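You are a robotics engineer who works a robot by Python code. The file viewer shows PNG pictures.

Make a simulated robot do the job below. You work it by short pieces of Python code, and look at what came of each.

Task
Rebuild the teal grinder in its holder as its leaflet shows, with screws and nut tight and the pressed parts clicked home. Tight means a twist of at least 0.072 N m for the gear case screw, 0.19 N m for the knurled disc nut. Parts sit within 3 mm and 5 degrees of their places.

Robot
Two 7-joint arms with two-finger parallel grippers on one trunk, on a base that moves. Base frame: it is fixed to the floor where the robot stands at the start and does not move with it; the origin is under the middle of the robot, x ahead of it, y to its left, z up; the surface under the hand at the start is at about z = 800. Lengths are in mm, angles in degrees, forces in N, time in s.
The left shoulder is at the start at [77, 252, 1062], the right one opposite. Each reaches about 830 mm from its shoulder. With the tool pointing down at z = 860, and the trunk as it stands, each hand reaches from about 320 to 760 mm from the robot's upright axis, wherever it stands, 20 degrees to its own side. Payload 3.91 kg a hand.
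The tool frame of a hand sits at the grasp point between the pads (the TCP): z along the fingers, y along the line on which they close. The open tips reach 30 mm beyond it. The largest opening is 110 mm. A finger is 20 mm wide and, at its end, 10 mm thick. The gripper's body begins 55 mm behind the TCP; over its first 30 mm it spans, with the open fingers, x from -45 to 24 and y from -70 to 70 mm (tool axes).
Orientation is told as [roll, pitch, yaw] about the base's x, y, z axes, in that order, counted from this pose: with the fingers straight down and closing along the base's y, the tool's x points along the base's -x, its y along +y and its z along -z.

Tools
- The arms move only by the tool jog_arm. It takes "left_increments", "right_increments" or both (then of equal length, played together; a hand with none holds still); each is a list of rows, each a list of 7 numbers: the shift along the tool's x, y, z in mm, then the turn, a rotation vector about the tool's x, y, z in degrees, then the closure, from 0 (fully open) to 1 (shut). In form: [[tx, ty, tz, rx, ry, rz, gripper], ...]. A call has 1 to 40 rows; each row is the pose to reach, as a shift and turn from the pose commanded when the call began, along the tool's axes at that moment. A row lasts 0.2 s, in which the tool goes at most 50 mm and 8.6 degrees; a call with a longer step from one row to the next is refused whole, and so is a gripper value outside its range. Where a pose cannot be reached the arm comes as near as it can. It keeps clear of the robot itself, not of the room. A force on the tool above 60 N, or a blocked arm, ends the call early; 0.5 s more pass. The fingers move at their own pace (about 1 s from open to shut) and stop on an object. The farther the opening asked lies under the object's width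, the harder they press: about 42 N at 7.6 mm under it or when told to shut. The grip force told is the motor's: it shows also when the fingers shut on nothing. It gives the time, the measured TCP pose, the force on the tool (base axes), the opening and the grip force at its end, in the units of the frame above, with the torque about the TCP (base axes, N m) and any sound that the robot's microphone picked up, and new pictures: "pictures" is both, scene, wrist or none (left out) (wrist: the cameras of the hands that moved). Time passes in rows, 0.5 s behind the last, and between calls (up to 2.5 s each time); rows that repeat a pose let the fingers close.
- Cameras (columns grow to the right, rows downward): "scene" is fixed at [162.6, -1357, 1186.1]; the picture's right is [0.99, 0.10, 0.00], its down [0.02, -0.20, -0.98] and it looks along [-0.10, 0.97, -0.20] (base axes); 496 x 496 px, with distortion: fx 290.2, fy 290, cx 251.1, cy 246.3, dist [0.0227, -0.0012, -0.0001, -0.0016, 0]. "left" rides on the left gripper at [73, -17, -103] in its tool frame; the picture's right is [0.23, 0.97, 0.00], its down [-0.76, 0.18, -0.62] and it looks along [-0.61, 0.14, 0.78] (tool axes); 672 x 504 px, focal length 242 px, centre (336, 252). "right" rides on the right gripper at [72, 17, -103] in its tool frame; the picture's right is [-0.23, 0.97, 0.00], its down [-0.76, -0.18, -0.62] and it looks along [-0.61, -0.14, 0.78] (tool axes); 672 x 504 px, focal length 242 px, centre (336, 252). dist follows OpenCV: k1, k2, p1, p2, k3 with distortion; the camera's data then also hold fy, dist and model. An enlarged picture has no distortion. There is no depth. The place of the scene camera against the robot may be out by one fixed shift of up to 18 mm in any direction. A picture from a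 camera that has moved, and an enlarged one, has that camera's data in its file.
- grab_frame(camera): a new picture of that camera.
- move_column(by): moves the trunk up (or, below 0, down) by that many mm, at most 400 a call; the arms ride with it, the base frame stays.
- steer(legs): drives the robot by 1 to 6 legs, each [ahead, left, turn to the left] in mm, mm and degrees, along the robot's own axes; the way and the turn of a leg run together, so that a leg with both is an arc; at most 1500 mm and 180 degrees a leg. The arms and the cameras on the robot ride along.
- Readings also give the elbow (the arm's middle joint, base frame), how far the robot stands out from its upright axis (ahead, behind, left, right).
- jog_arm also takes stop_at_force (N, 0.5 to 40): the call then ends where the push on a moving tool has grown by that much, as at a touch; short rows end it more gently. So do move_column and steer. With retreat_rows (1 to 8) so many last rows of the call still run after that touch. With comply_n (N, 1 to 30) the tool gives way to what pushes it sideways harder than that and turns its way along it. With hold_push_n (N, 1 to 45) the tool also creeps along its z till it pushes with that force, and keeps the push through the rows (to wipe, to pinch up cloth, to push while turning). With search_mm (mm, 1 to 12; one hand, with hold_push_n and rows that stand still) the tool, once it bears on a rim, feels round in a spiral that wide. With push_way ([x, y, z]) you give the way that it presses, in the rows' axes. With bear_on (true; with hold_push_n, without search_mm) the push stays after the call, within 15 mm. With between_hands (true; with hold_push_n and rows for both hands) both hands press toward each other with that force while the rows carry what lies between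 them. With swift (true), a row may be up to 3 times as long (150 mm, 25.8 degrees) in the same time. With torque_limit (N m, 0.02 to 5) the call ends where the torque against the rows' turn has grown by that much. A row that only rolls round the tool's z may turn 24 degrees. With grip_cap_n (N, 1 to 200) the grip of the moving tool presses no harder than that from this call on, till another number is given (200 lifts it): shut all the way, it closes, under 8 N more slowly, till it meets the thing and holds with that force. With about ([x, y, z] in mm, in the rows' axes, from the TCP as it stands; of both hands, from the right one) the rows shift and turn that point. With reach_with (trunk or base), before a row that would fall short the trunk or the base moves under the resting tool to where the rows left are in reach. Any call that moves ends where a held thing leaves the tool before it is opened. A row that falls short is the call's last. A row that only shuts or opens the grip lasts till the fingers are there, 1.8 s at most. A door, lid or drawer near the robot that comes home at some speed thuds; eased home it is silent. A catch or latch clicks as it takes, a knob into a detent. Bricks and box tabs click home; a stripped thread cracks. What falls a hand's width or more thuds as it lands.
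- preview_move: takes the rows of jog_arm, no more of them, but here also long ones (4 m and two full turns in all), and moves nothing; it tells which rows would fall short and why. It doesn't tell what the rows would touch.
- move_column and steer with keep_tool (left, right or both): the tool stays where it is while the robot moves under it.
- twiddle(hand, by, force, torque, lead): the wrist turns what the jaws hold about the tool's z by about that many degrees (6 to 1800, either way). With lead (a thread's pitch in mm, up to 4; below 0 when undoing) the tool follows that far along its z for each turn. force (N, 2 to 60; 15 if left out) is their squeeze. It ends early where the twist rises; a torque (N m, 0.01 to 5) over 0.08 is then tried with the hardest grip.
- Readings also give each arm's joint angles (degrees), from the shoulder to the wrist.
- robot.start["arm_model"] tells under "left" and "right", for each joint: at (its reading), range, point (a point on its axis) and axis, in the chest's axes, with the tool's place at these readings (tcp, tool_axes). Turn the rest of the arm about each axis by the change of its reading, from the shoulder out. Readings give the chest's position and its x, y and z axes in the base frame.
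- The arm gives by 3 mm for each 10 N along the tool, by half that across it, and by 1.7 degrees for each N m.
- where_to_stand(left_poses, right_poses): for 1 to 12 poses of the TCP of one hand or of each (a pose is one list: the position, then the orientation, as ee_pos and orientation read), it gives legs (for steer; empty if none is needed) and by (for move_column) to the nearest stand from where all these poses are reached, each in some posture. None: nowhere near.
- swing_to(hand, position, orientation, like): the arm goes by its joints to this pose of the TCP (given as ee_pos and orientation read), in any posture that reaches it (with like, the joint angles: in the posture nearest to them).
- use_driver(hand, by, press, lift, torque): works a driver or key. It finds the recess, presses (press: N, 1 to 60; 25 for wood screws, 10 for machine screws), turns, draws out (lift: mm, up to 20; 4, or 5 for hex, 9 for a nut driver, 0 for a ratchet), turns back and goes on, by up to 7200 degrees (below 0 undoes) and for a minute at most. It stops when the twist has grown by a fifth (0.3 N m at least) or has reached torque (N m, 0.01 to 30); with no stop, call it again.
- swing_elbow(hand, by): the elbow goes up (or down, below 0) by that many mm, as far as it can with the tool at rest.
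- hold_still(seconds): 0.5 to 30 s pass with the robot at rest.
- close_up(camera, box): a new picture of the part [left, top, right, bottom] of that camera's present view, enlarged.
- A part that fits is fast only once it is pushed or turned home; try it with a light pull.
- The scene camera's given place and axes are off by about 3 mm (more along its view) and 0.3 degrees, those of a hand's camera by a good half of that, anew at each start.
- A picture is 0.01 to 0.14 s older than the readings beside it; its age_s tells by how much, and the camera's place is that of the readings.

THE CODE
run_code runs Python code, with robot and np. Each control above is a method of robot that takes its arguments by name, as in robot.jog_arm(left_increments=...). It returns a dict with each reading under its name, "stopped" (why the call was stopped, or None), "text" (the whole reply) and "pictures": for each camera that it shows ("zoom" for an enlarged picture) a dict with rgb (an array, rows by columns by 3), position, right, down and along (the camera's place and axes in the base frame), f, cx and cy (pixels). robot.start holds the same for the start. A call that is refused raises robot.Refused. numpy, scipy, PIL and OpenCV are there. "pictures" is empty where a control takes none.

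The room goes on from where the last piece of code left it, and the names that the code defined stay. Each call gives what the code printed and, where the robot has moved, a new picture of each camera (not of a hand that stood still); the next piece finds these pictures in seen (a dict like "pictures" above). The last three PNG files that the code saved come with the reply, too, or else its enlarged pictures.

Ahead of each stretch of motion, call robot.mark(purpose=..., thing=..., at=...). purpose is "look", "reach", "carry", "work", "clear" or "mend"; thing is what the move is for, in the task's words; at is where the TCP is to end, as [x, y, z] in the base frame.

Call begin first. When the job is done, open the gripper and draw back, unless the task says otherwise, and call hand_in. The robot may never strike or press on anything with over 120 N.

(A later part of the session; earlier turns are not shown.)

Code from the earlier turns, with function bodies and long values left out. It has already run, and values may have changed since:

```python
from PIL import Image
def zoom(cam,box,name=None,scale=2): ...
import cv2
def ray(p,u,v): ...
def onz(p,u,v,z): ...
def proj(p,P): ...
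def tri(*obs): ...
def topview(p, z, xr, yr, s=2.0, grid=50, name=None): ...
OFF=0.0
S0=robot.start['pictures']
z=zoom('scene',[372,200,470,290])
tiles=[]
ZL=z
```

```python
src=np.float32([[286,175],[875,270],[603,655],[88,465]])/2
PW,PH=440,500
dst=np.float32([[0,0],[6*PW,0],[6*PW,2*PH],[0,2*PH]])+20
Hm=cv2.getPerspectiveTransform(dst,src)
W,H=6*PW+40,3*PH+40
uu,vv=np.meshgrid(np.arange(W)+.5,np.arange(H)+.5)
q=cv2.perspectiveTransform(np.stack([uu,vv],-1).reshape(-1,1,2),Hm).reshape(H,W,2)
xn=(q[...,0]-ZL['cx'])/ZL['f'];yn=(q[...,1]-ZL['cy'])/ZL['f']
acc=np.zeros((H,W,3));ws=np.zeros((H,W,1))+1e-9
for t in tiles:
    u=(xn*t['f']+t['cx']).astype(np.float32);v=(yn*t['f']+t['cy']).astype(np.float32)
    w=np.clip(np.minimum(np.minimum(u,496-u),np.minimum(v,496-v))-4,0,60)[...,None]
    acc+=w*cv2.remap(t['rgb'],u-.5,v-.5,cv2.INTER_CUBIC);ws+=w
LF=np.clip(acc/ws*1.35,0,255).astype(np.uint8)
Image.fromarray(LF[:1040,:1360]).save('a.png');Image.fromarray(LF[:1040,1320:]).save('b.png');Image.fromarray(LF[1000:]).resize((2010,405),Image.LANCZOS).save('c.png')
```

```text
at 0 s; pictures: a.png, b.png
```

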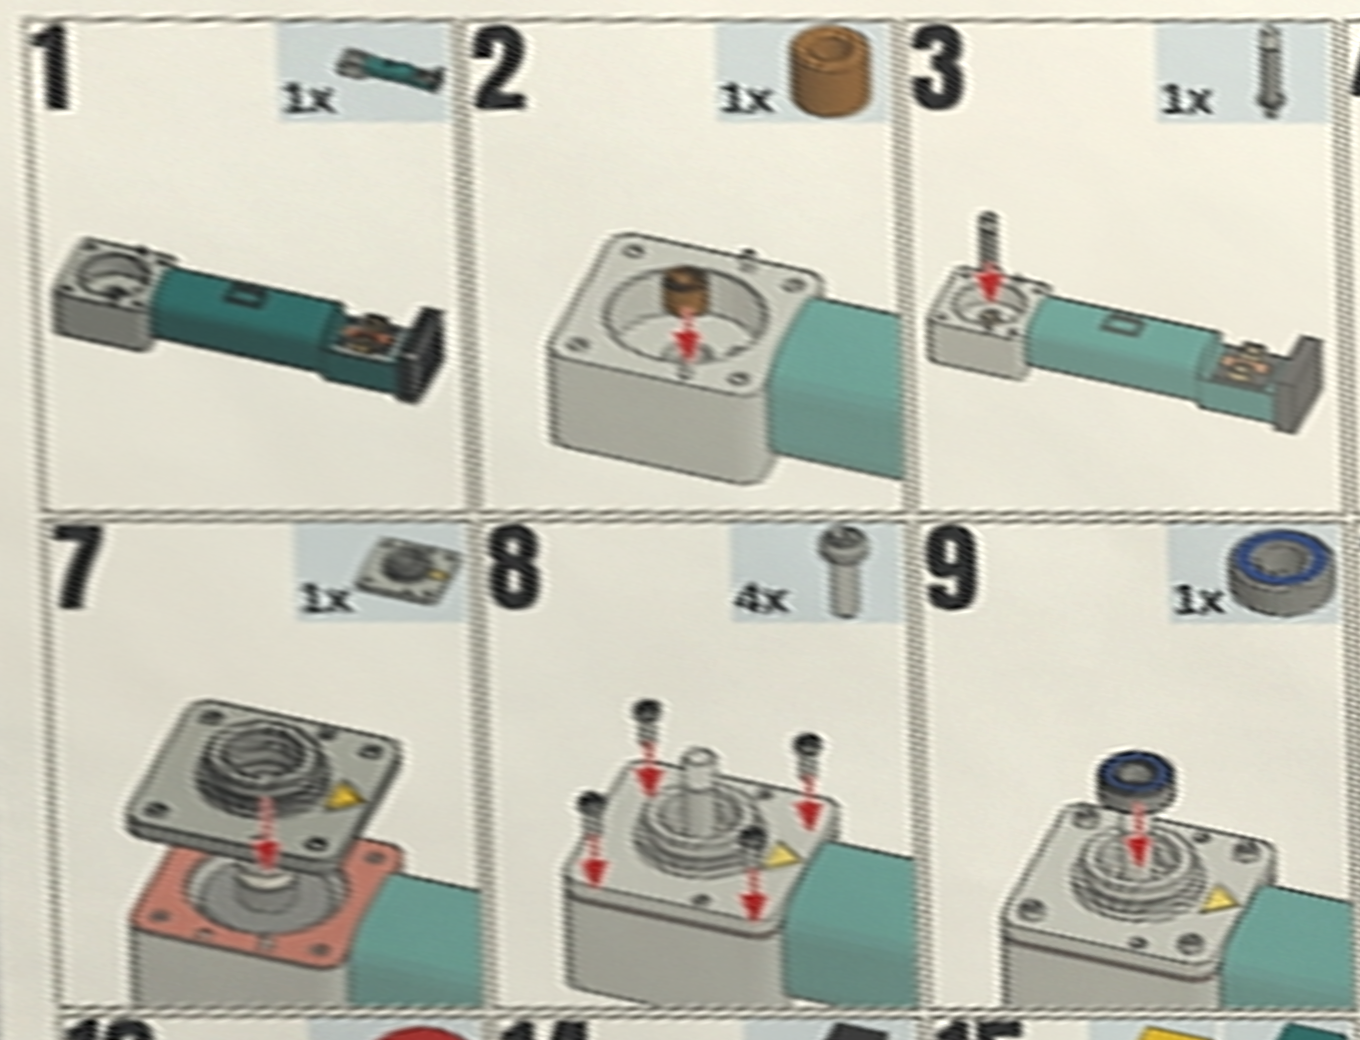

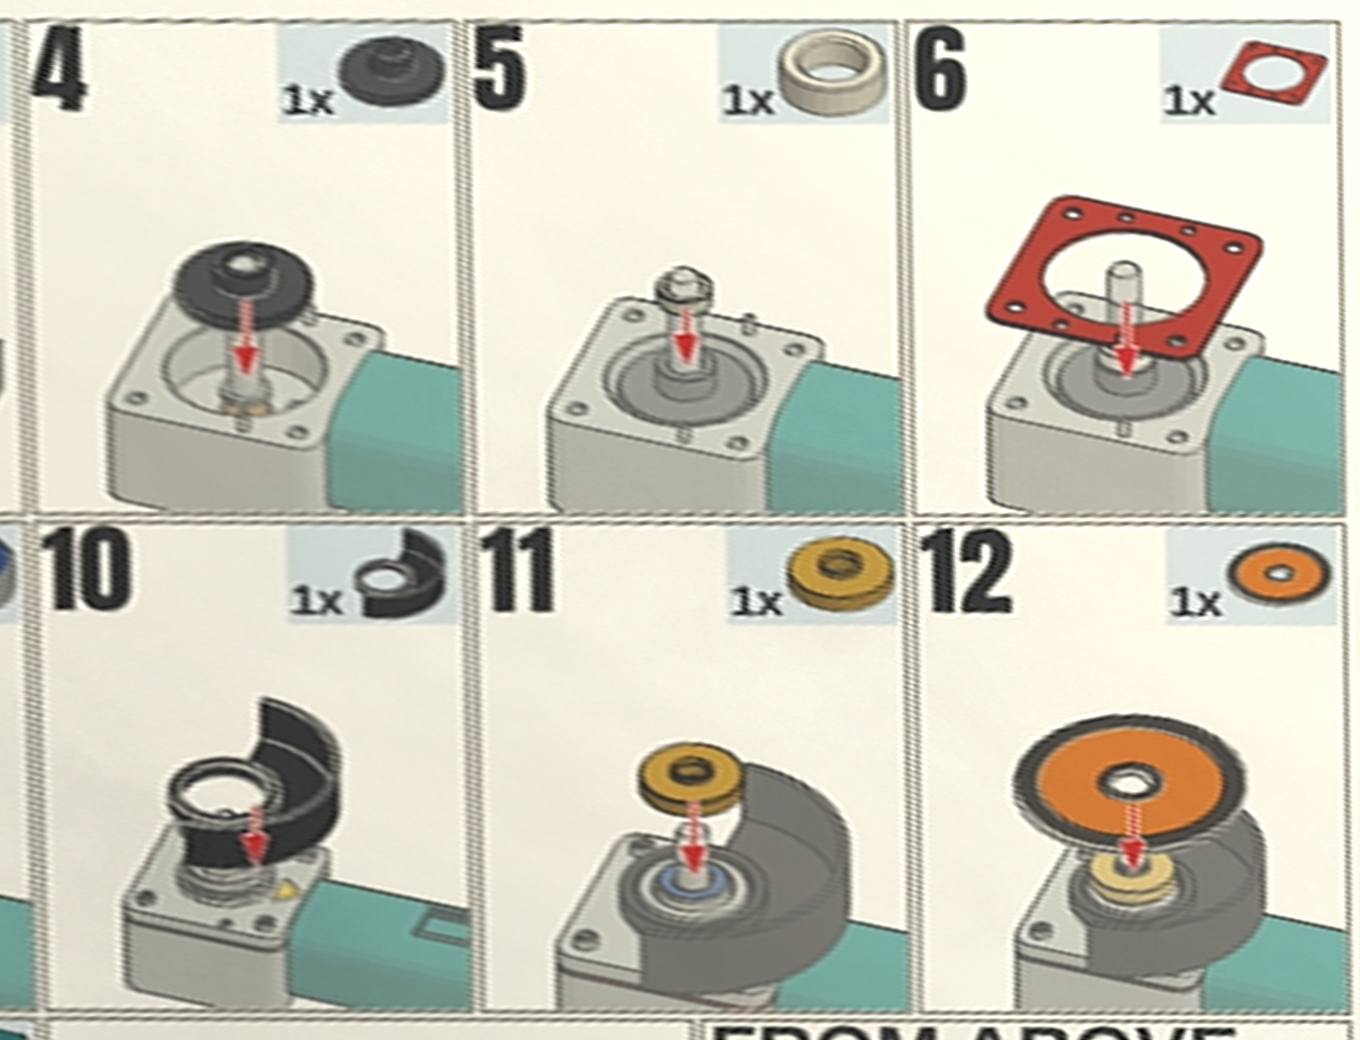

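```python
Image.fromarray(LF[1000:,:1360]).save('a.png');Image.fromarray(LF[1000:,1320:]).save('b.png')
zoom('right',[330,235,460,300],'c.png',2);
```

```text
at 0 s; pictures: a.png, b.png, c.png
```

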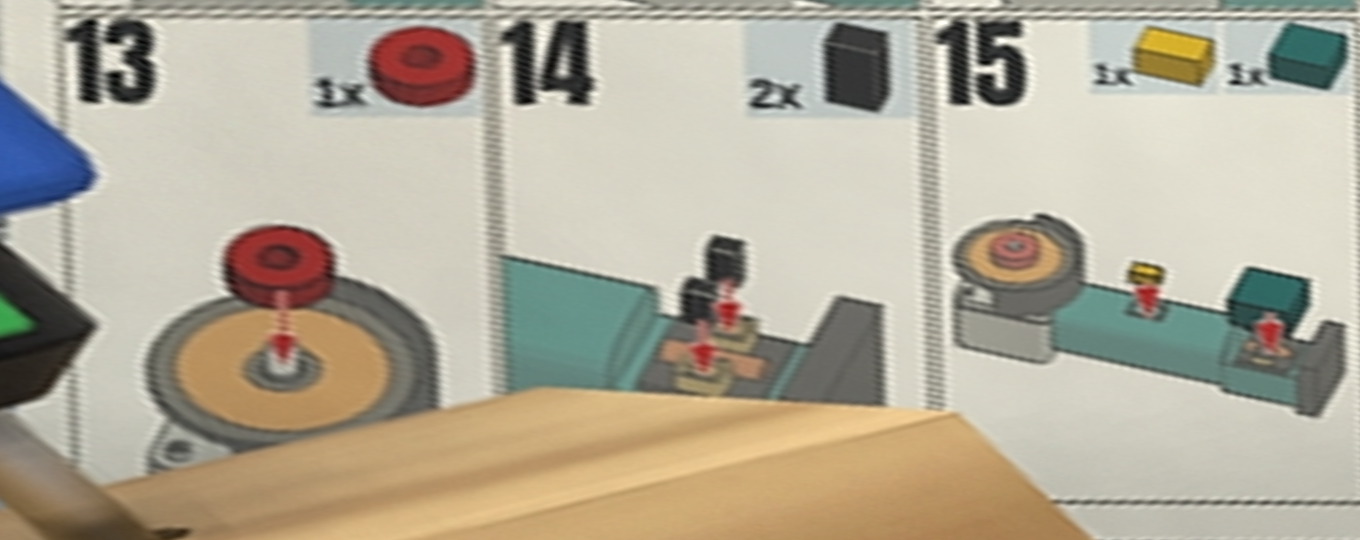

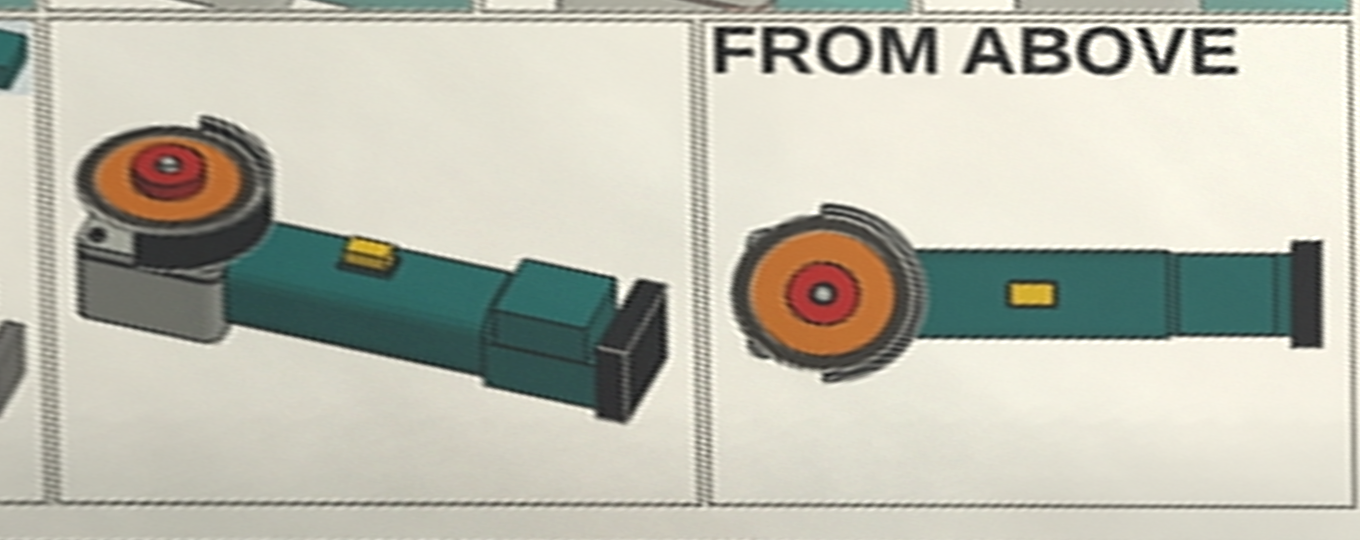

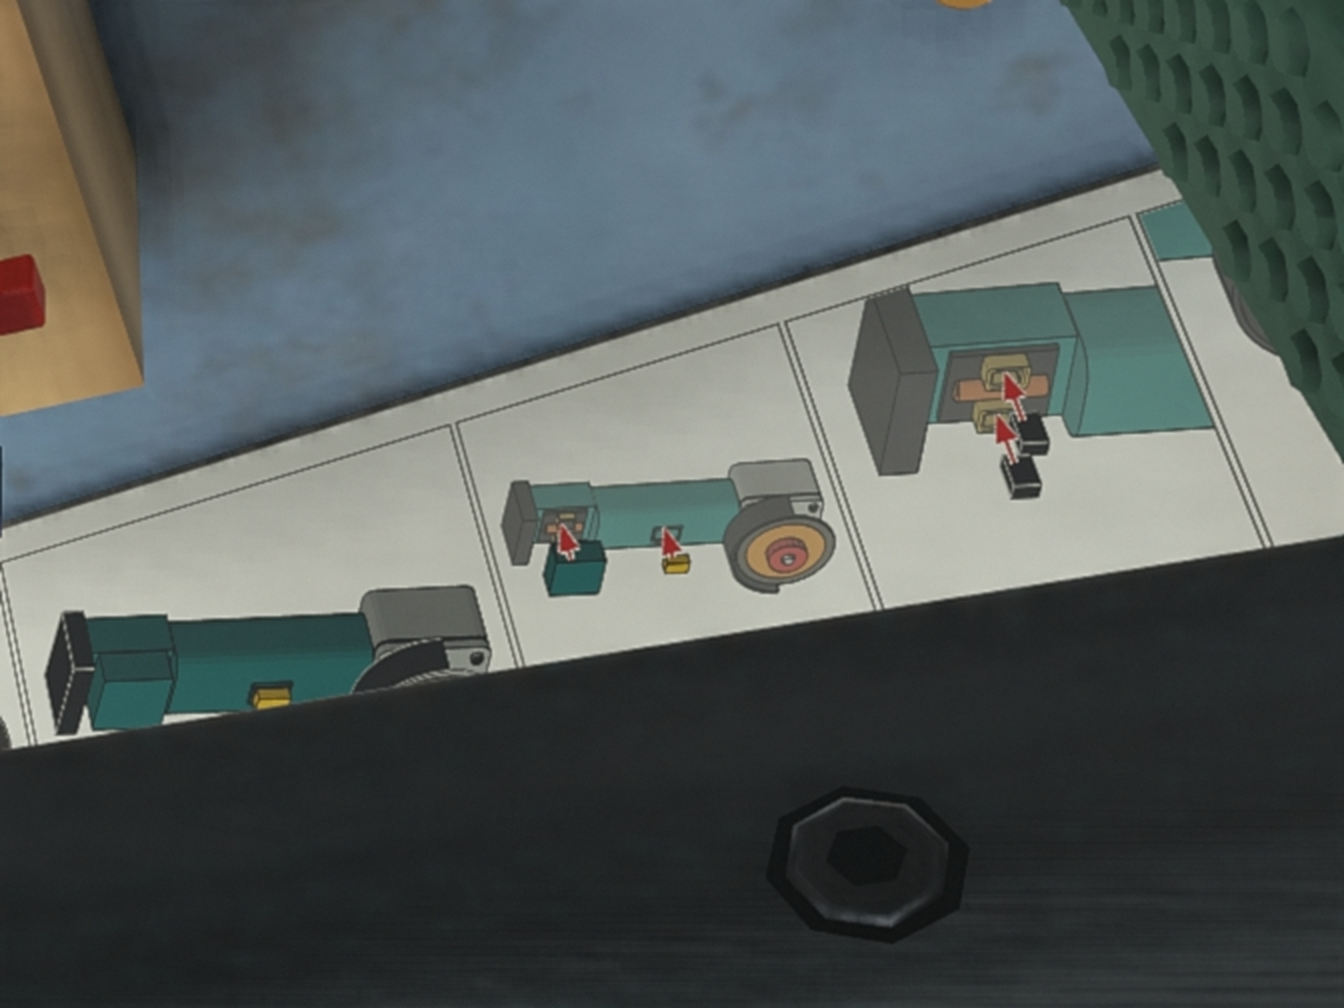

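```python
def zoomat(cam,P,half,name=None,scale=2,pic=None):
    p=pic or robot.grab_frame(camera=cam)['pictures'][cam]
    u,v=proj(p,P)
    hh=half*0.75 if cam!='scene' else half
    Wd,Hh=(672,504) if cam!='scene' else (496,496)
    u=np.clip(u,half,Wd-half);v=np.clip(v,hh,Hh-hh)
    z=robot.close_up(camera=cam,box=[int(round(u-half)),int(round(v-hh)),int(round(u-half))+int(2*half),int(round(v-hh))+int(2*hh)])['pictures']['zoom']
    z=dict(z)
    if scale!=1:
        z['rgb']=cv2.resize(z['rgb'],None,fx=scale,fy=scale,interpolation=cv2.INTER_CUBIC)
        for k in('f','cx','cy','fy'):
            if k in z: z[k]=z[k]*scale
    if name: Image.fromarray(z['rgb']).save(name)
    return z
A=zoomat('left',[465,310,850],56,'a.png');B=zoomat('right',[465,310,850],68,'b.png')
```

```text
at 0 s; pictures: a.png, b.png
```

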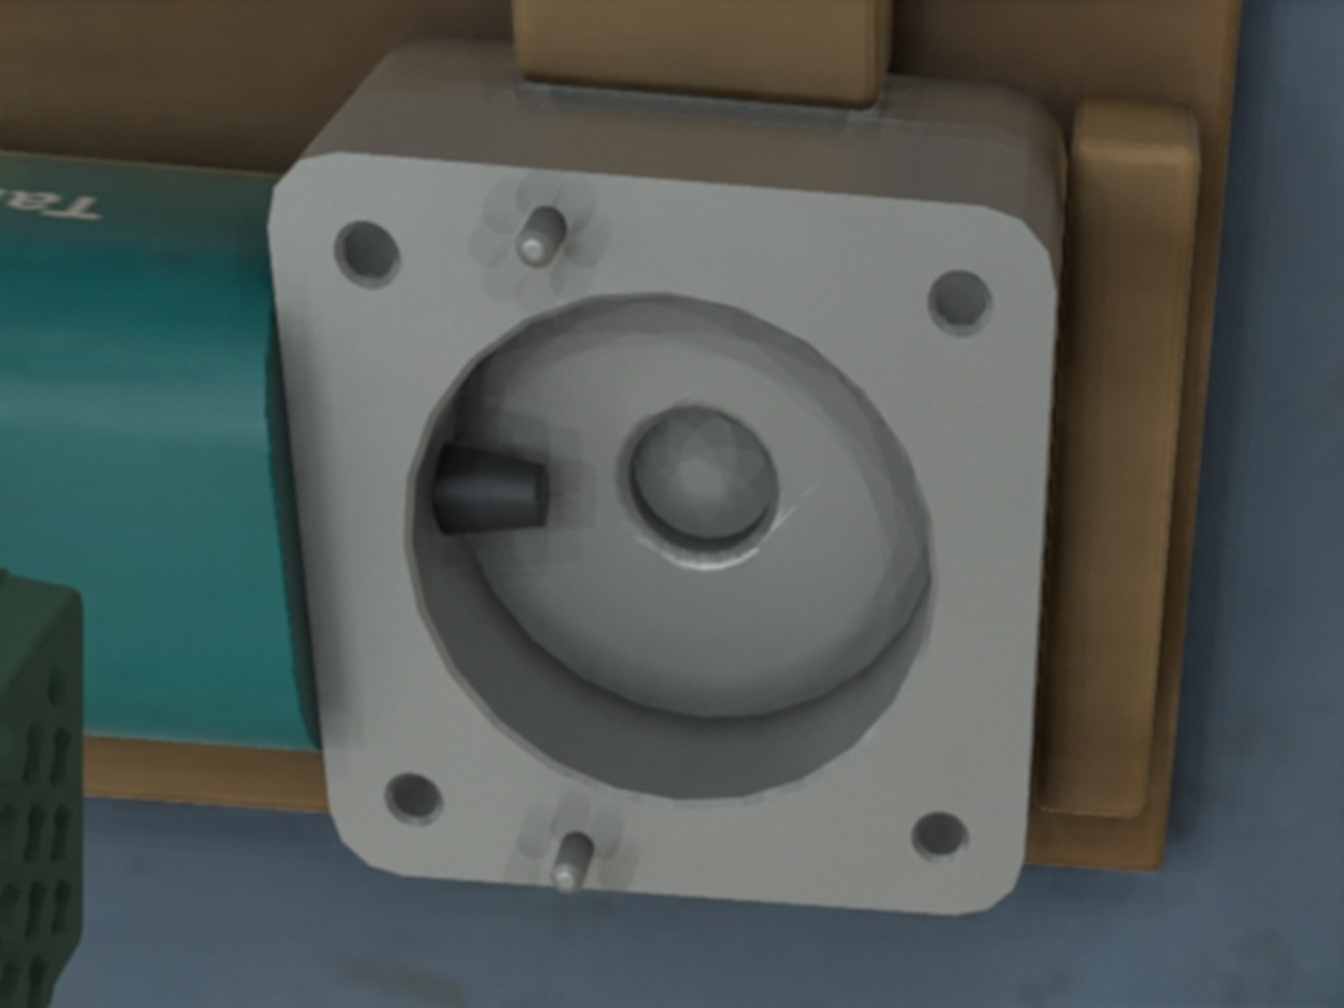

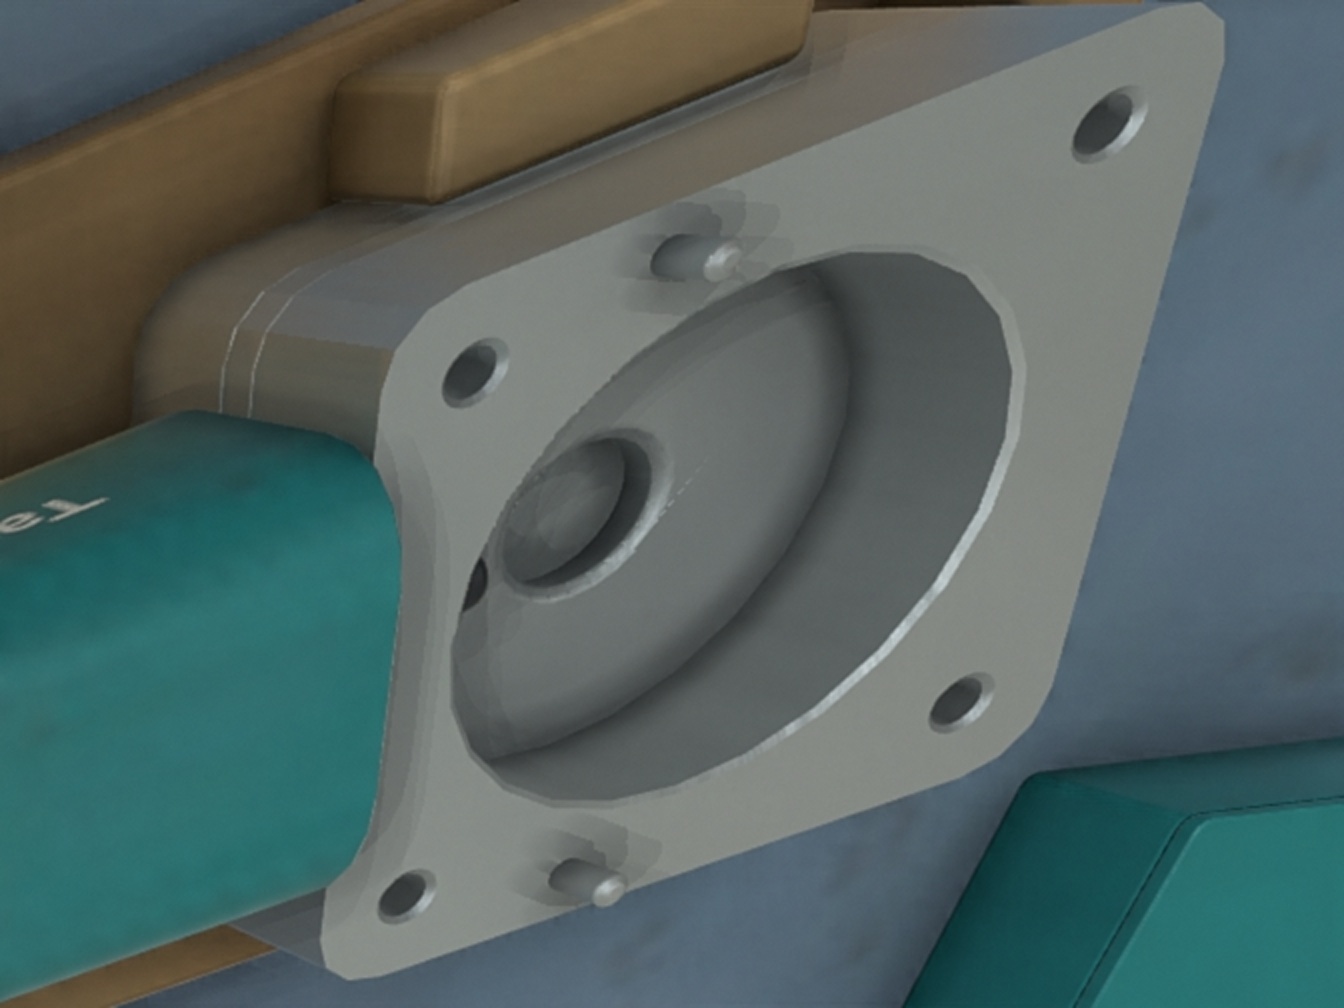

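```python
pts={'h_nr':((367,254),(476,372)),'h_nl':((960,302),(1110,123)),'h_fr':((414,798),(407,895)),'h_fl':((940,836),(962,702)),
'pin_n':((534,249),(724,260)),'pin_f':((566,877),(609,889)),'seat':((700,484),(586,514))}
G={}
for k,(a,b) in pts.items():
    G[k],e=tri((A,*a),(B,*b));print(k,G[k],e)
c=np.mean([G[k] for k in('h_nr','h_nl','h_fr','h_fl')],0);print(c)
print(np.linalg.norm(G['h_nr']-G['h_nl']),np.linalg.norm(G['h_fr']-G['h_fl']),np.linalg.norm(G['h_nr']-G['h_fr']),np.linalg.norm(G['h_nl']-G['h_fl']))
d=G['h_nl']-G['h_nr']+G['h_fl']-G['h_fr'];print(np.degrees(np.arctan2(-d[0],d[1])))
d=G['h_fl']-G['h_nl']+G['h_fr']-G['h_nr'];print(np.degrees(np.arctan2(d[1],d[0])))
GA,GB=A,B
A=zoomat('left',[495,130,850],80,'a.png');B=zoomat('right',[495,130,850],80,'b.png');C=zoomat('right',[612,145,805],30,'c.png')
```

```text
h_nr [442.07 275.91 858.32] [0.07, 0.07]
h_nl [432.59 337.08 858.67] [0.04, 0.04]
h_fr [503.38 285.22 858.14] [0.22, 0.22]
h_fl [493.92 346.39 858.52] [0.25, 0.25]
pin_n [434.88 293.91 866.48] [0.04, 0.04]
pin_f [505.05 304.51 866.23] [0.17, 0.17]
seat [467.9  311.37 834.38] [0.27, 0.27]
[467.99   311.15   858.4125]
61.901226159099586 61.8983432734673 62.013100228903255 62.03279374653382
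8.80035097111122
8.633085102964975
at 0 s; pictures: a.png, b.png, c.png
```

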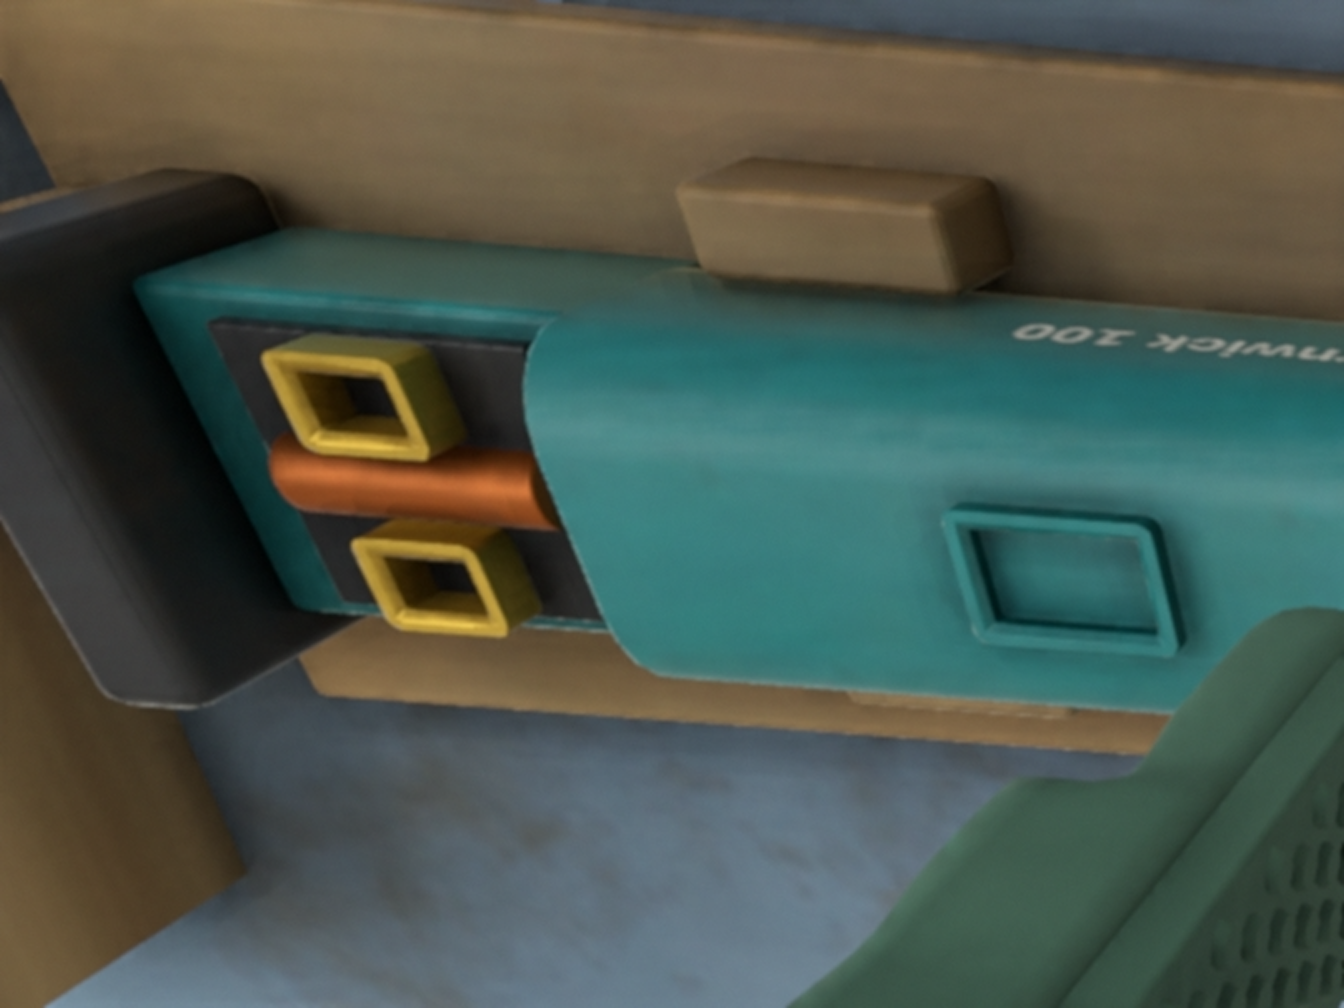

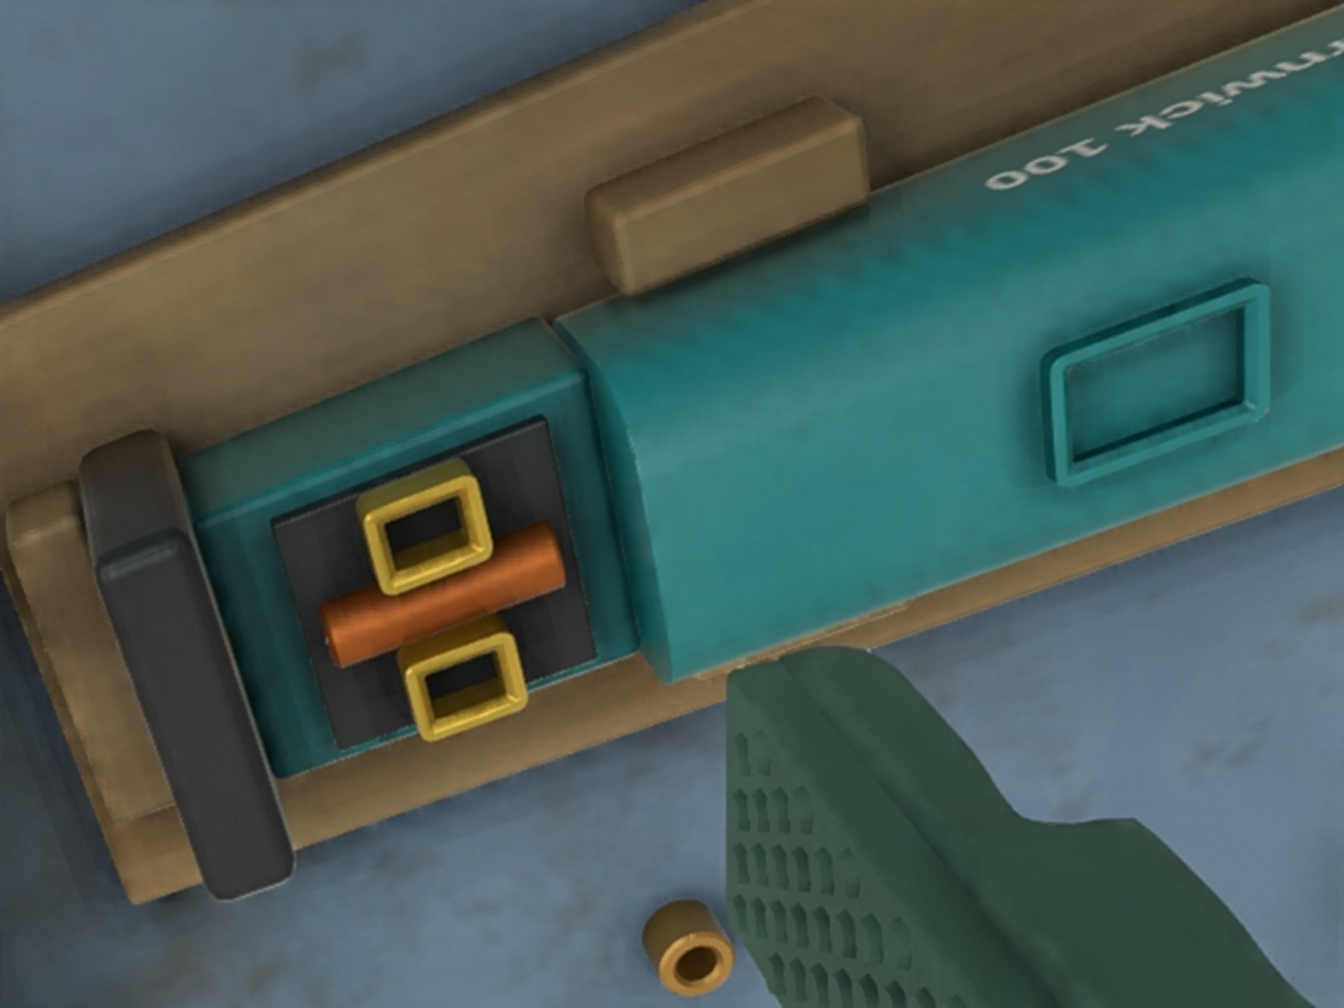

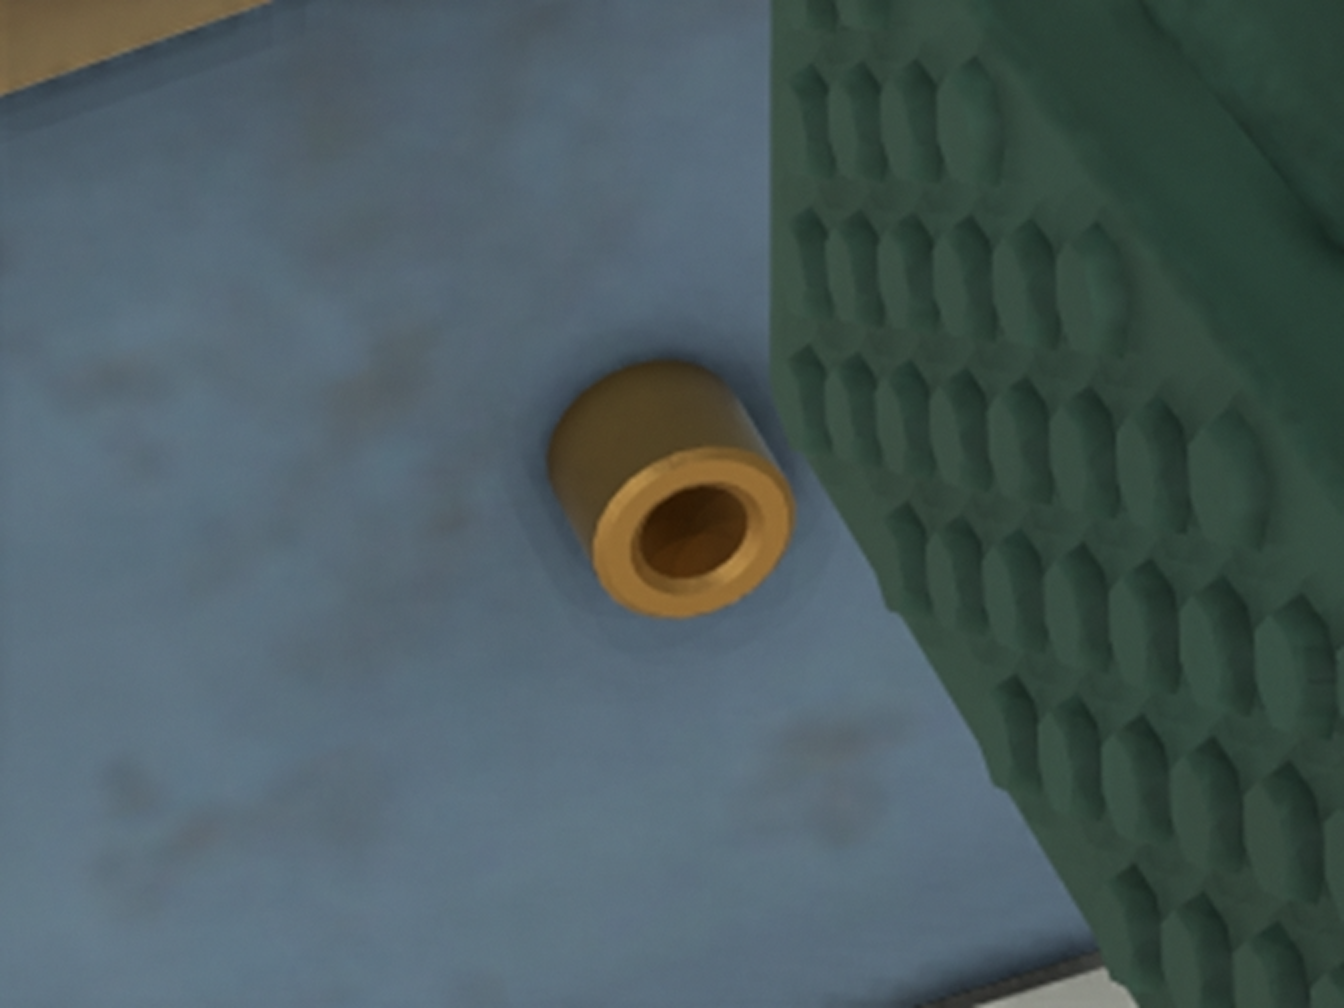

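```python
pts={'bn1':((261,352),(359,515)),'bn2':((388,357),(474,472)),'bn3':((428,461),(494,554)),'bn4':((305,455),(387,598)),
'bf1':((351,539),(404,667)),'bf2':((472,546),(511,627)),'bf3':((507,638),(528,704)),'bf4':((390,630),(428,744)),
'sw1':((942,516),(1050,360)),'sw2':((1148,525),(1268,283)),'sw3':((1178,658),(1271,412)),'sw4':((976,644),(1058,490)),
'pl1':((209,324),(272,522)),'deck':((133,286),(196,522))}
for k,(a,b) in pts.items():
    G[k],e=tri((A,*a),(B,*b));print(k,G[k],e)
C0=np.array([468.0,311.15,858.4]);TH=8.7
U=np.array([np.sin(np.radians(TH)),-np.cos(np.radians(TH)),0]);V=np.array([np.cos(np.radians(TH)),np.sin(np.radians(TH)),0])
for k in G: print(k,round((G[k]-C0)@U,1),round((G[k]-C0)@V,1),G[k][2])
RA,RB=A,B;BZ=C
A=zoomat('left',[625,400,820],80,'a.png');B=zoomat('right',[640,390,820],92,'b.png')
```

```text
bn1 [482.95  78.3  854.59] [0.04, 0.04]
bn2 [479.45  97.11 855.54] [0.46, 0.46]
bn3 [493.74  99.3  856.55] [0.04, 0.04]
bn4 [497.15  81.21 856.43] [0.1, 0.1]
bf1 [510.42  83.04 855.24] [0.13, 0.13]
bf2 [507.21 101.45 855.57] [0.21, 0.21]
bf3 [521.64 103.39 856.34] [0.04, 0.04]
bf4 [524.62  85.64 856.72] [0.36, 0.36]
sw1 [478.36 180.99 869.25] [0.27, 0.27]
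sw2 [473.42 210.89 869.64] [0.5, 0.5]
sw3 [493.17 214.15 870.3 ] [0.04, 0.04]
sw4 [498.17 183.72 869.98] [0.1, 0.1]
pl1 [484.27  64.8  845.59] [0.15, 0.15]
deck [482.66  52.33 841.73] [0.12, 0.12]
h_nr 30.9 -31.0 858.32
h_nl -31.0 -31.1 858.67
h_fr 31.0 31.1 858.14
h_fl -30.9 31.0 858.52
pin_n 12.0 -35.3 866.48
pin_f 12.2 35.6 866.23
seat -0.2 -0.1 834.38
bn1 232.4 -20.4 854.59
bn2 213.3 -21.1 855.54
bn3 213.3 -6.6 856.55
bn4 231.7 -6.0 856.43
bf1 231.9 7.4 855.24
bf2 213.2 7.0 855.57
bf3 213.5 21.6 856.34
bf4 231.5 21.9 856.72
sw1 130.2 -9.4 869.25
sw2 99.9 -9.8 869.64
sw3 99.7 10.2 870.3
sw4 130.5 10.5 869.98
pl1 246.0 -21.2 845.59
deck 258.1 -24.7 841.73
at 0 s; pictures: a.png, b.png
```

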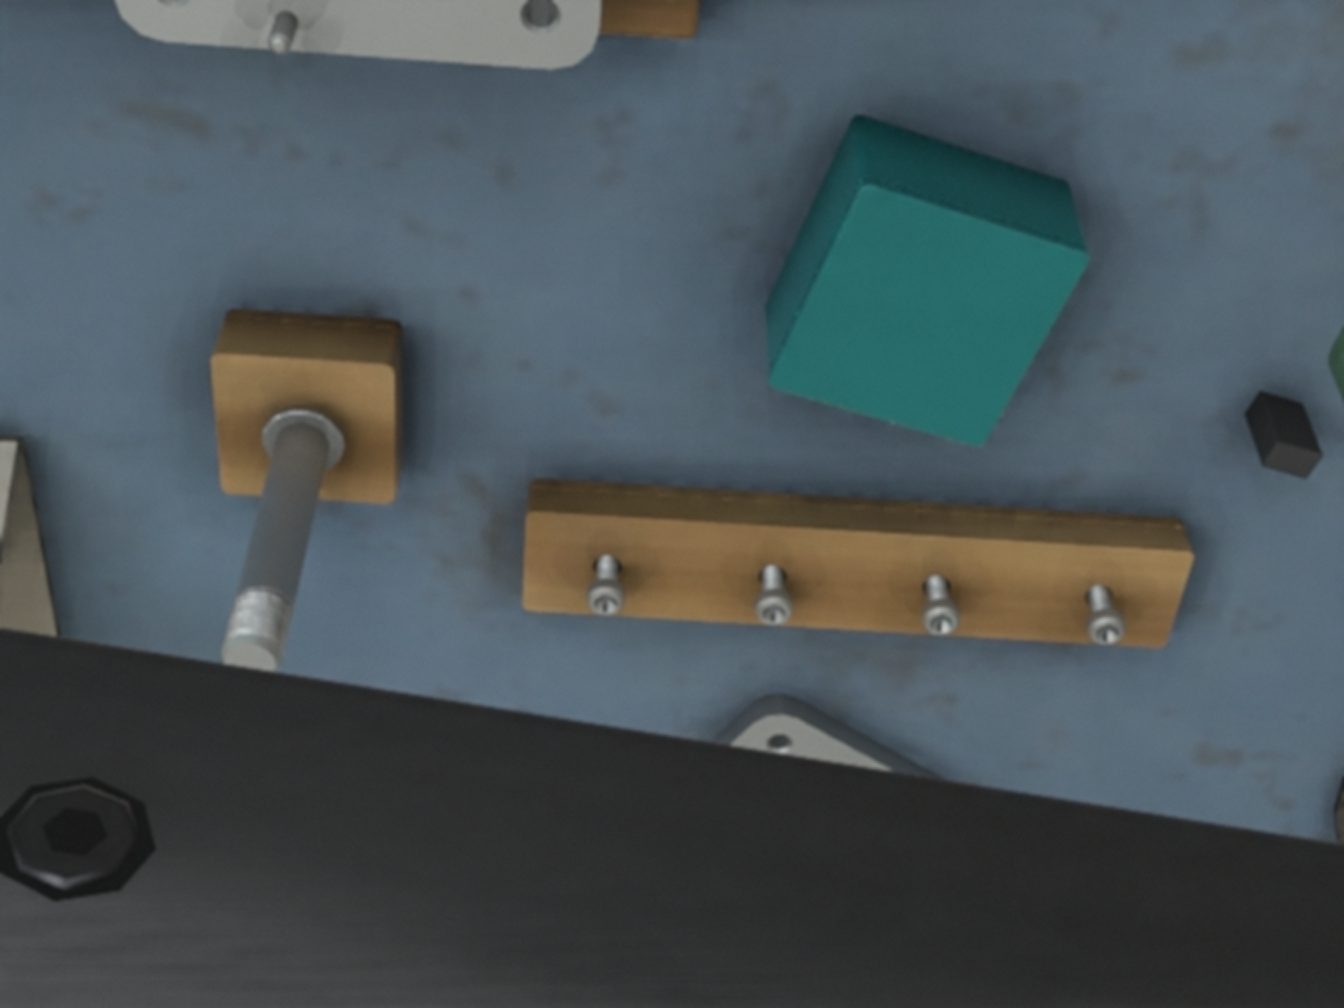

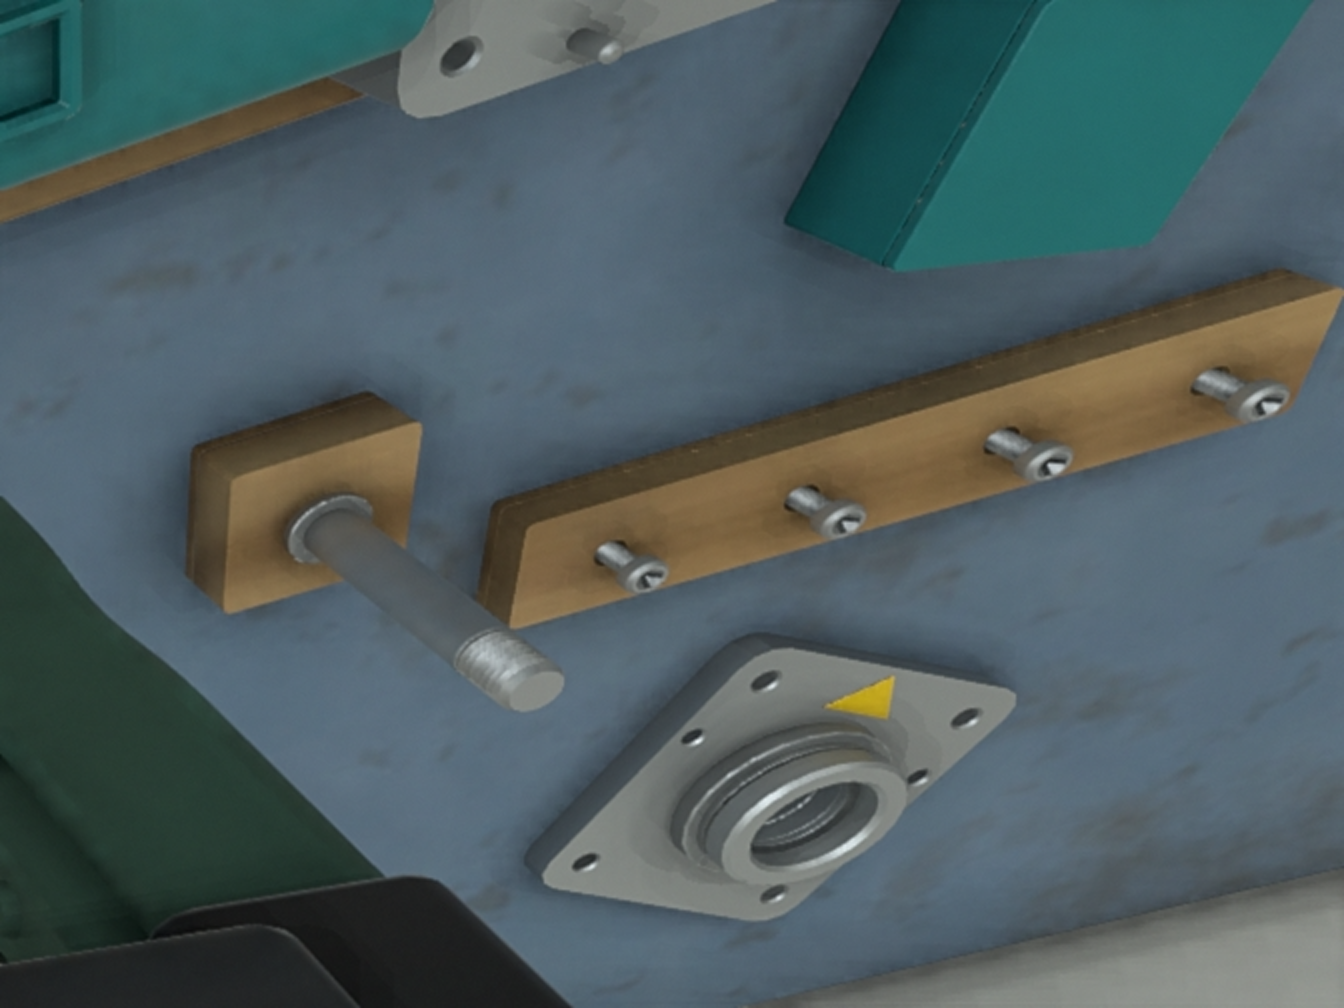

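```python
pts={'sp_top':((249,657),(537,690)),'sp_col':((304,440),(331,529)),'s1':((605,604),(650,576)),'s2':((774,613),(847,521)),'s3':((941,623),(1053,463)),'s4':((1107,633),(1269,403)),
's1b':((607,567),(612,555)),'cv_h':((779,742),(766,681)),'cap3':((771,385),(893,268)),'cap4':((985,444),(1150,243)),'cap3b':((766,310),(785,222))}
for k,(a,b) in pts.items():
    G[k],e=tri((A,*a),(B,*b));print(k,G[k],e)
zc=G['cv_h'][2]
cvh=[onz(B,*q,zc) for q in[(766,681),(965,717),(773,894),(585,862),(692,738),(918,777)]];print(np.round(cvh,1)); cc=np.mean(cvh[:4],0);print(cc)
zc=G['cap3'][2]
print([onz(A,*q,zc).round(1) for q in[(866,183),(1088,257),(985,444),(771,385)]])
print('bush bottom',onz(BZ,651,447,800), 'top rays',[onz(BZ,693,533,z).round(1) for z in(812,814,816)])
print(np.linalg.norm(onz(BZ,594,545,814)-onz(BZ,794,520,814)))
SA,SB=A,B
Z=zoom('scene',[345,255,445,305])
for n,q,zz in[('brushR',(74,431),820),('puck',(203,500),810),('spacer',(376,564),807),('nut',(479,471),811),('gear',(568,520),820),('flange',(892,534),810)]:
    print(n,onz(Z,q[0]/2,q[1]/2,zz).round(1))
A=zoomat('right',[560,-200,810],80,'a.png');B=zoomat('left',[560,600,810],92,'b.png')
```

```text
sp_top [628.79 315.08 887.68] [0.84, 0.84]
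sp_col [629.47 315.71 817.72] [0.61, 0.61]
s1 [658.08 390.55 822.17] [0.12, 0.12]
s2 [652.02 430.12 822.19] [0.04, 0.04]
s3 [645.86 469.49 822.45] [0.0, 0.0]
s4 [639.86 508.96 822.67] [0.05, 0.05]
s1b [658.7  390.72 809.52] [0.6, 0.6]
cv_h [713.74 448.3  803.92] [0.39, 0.39]
cap3 [585.43 411.9  824.2 ] [0.01, 0.01]
cap4 [591.2  462.04 823.96] [0.49, 0.49]
cap3b [585.21 411.63 796.35] [0.04, 0.04]
[[714.3 448.6 803.9]
 [739.  504.9 803.9]
 [796.3 479.9 803.9]
 [771.  423.1 803.9]
 [730.2 436.6 803.9]
 [758.6 501.7 803.9]]
[755.15041734 464.11826201 803.92      ]
[array([532.4, 417.6, 824.2]), array([539. , 466.8, 824.2]), array([590.4, 461.8, 824.2]), array([585.4, 411.9, 824.2])]
bush bottom [609.62357053 143.88760305 800.        ] top rays [array([610.8, 143.9, 812. ]), array([609.5, 143.4, 814. ]), array([608.2, 142.8, 816. ])]
15.730995134725068
brushR [ 468.7 -130.1  820. ]
puck [ 506.8 -188.5  810. ]
spacer [ 553.9 -251.7  807. ]
nut [ 630.8 -140.5  811. ]
gear [ 631. -230.  820.]
flange [ 763.  -203.7  810. ]
at 0 s; pictures: a.png, b.png
```

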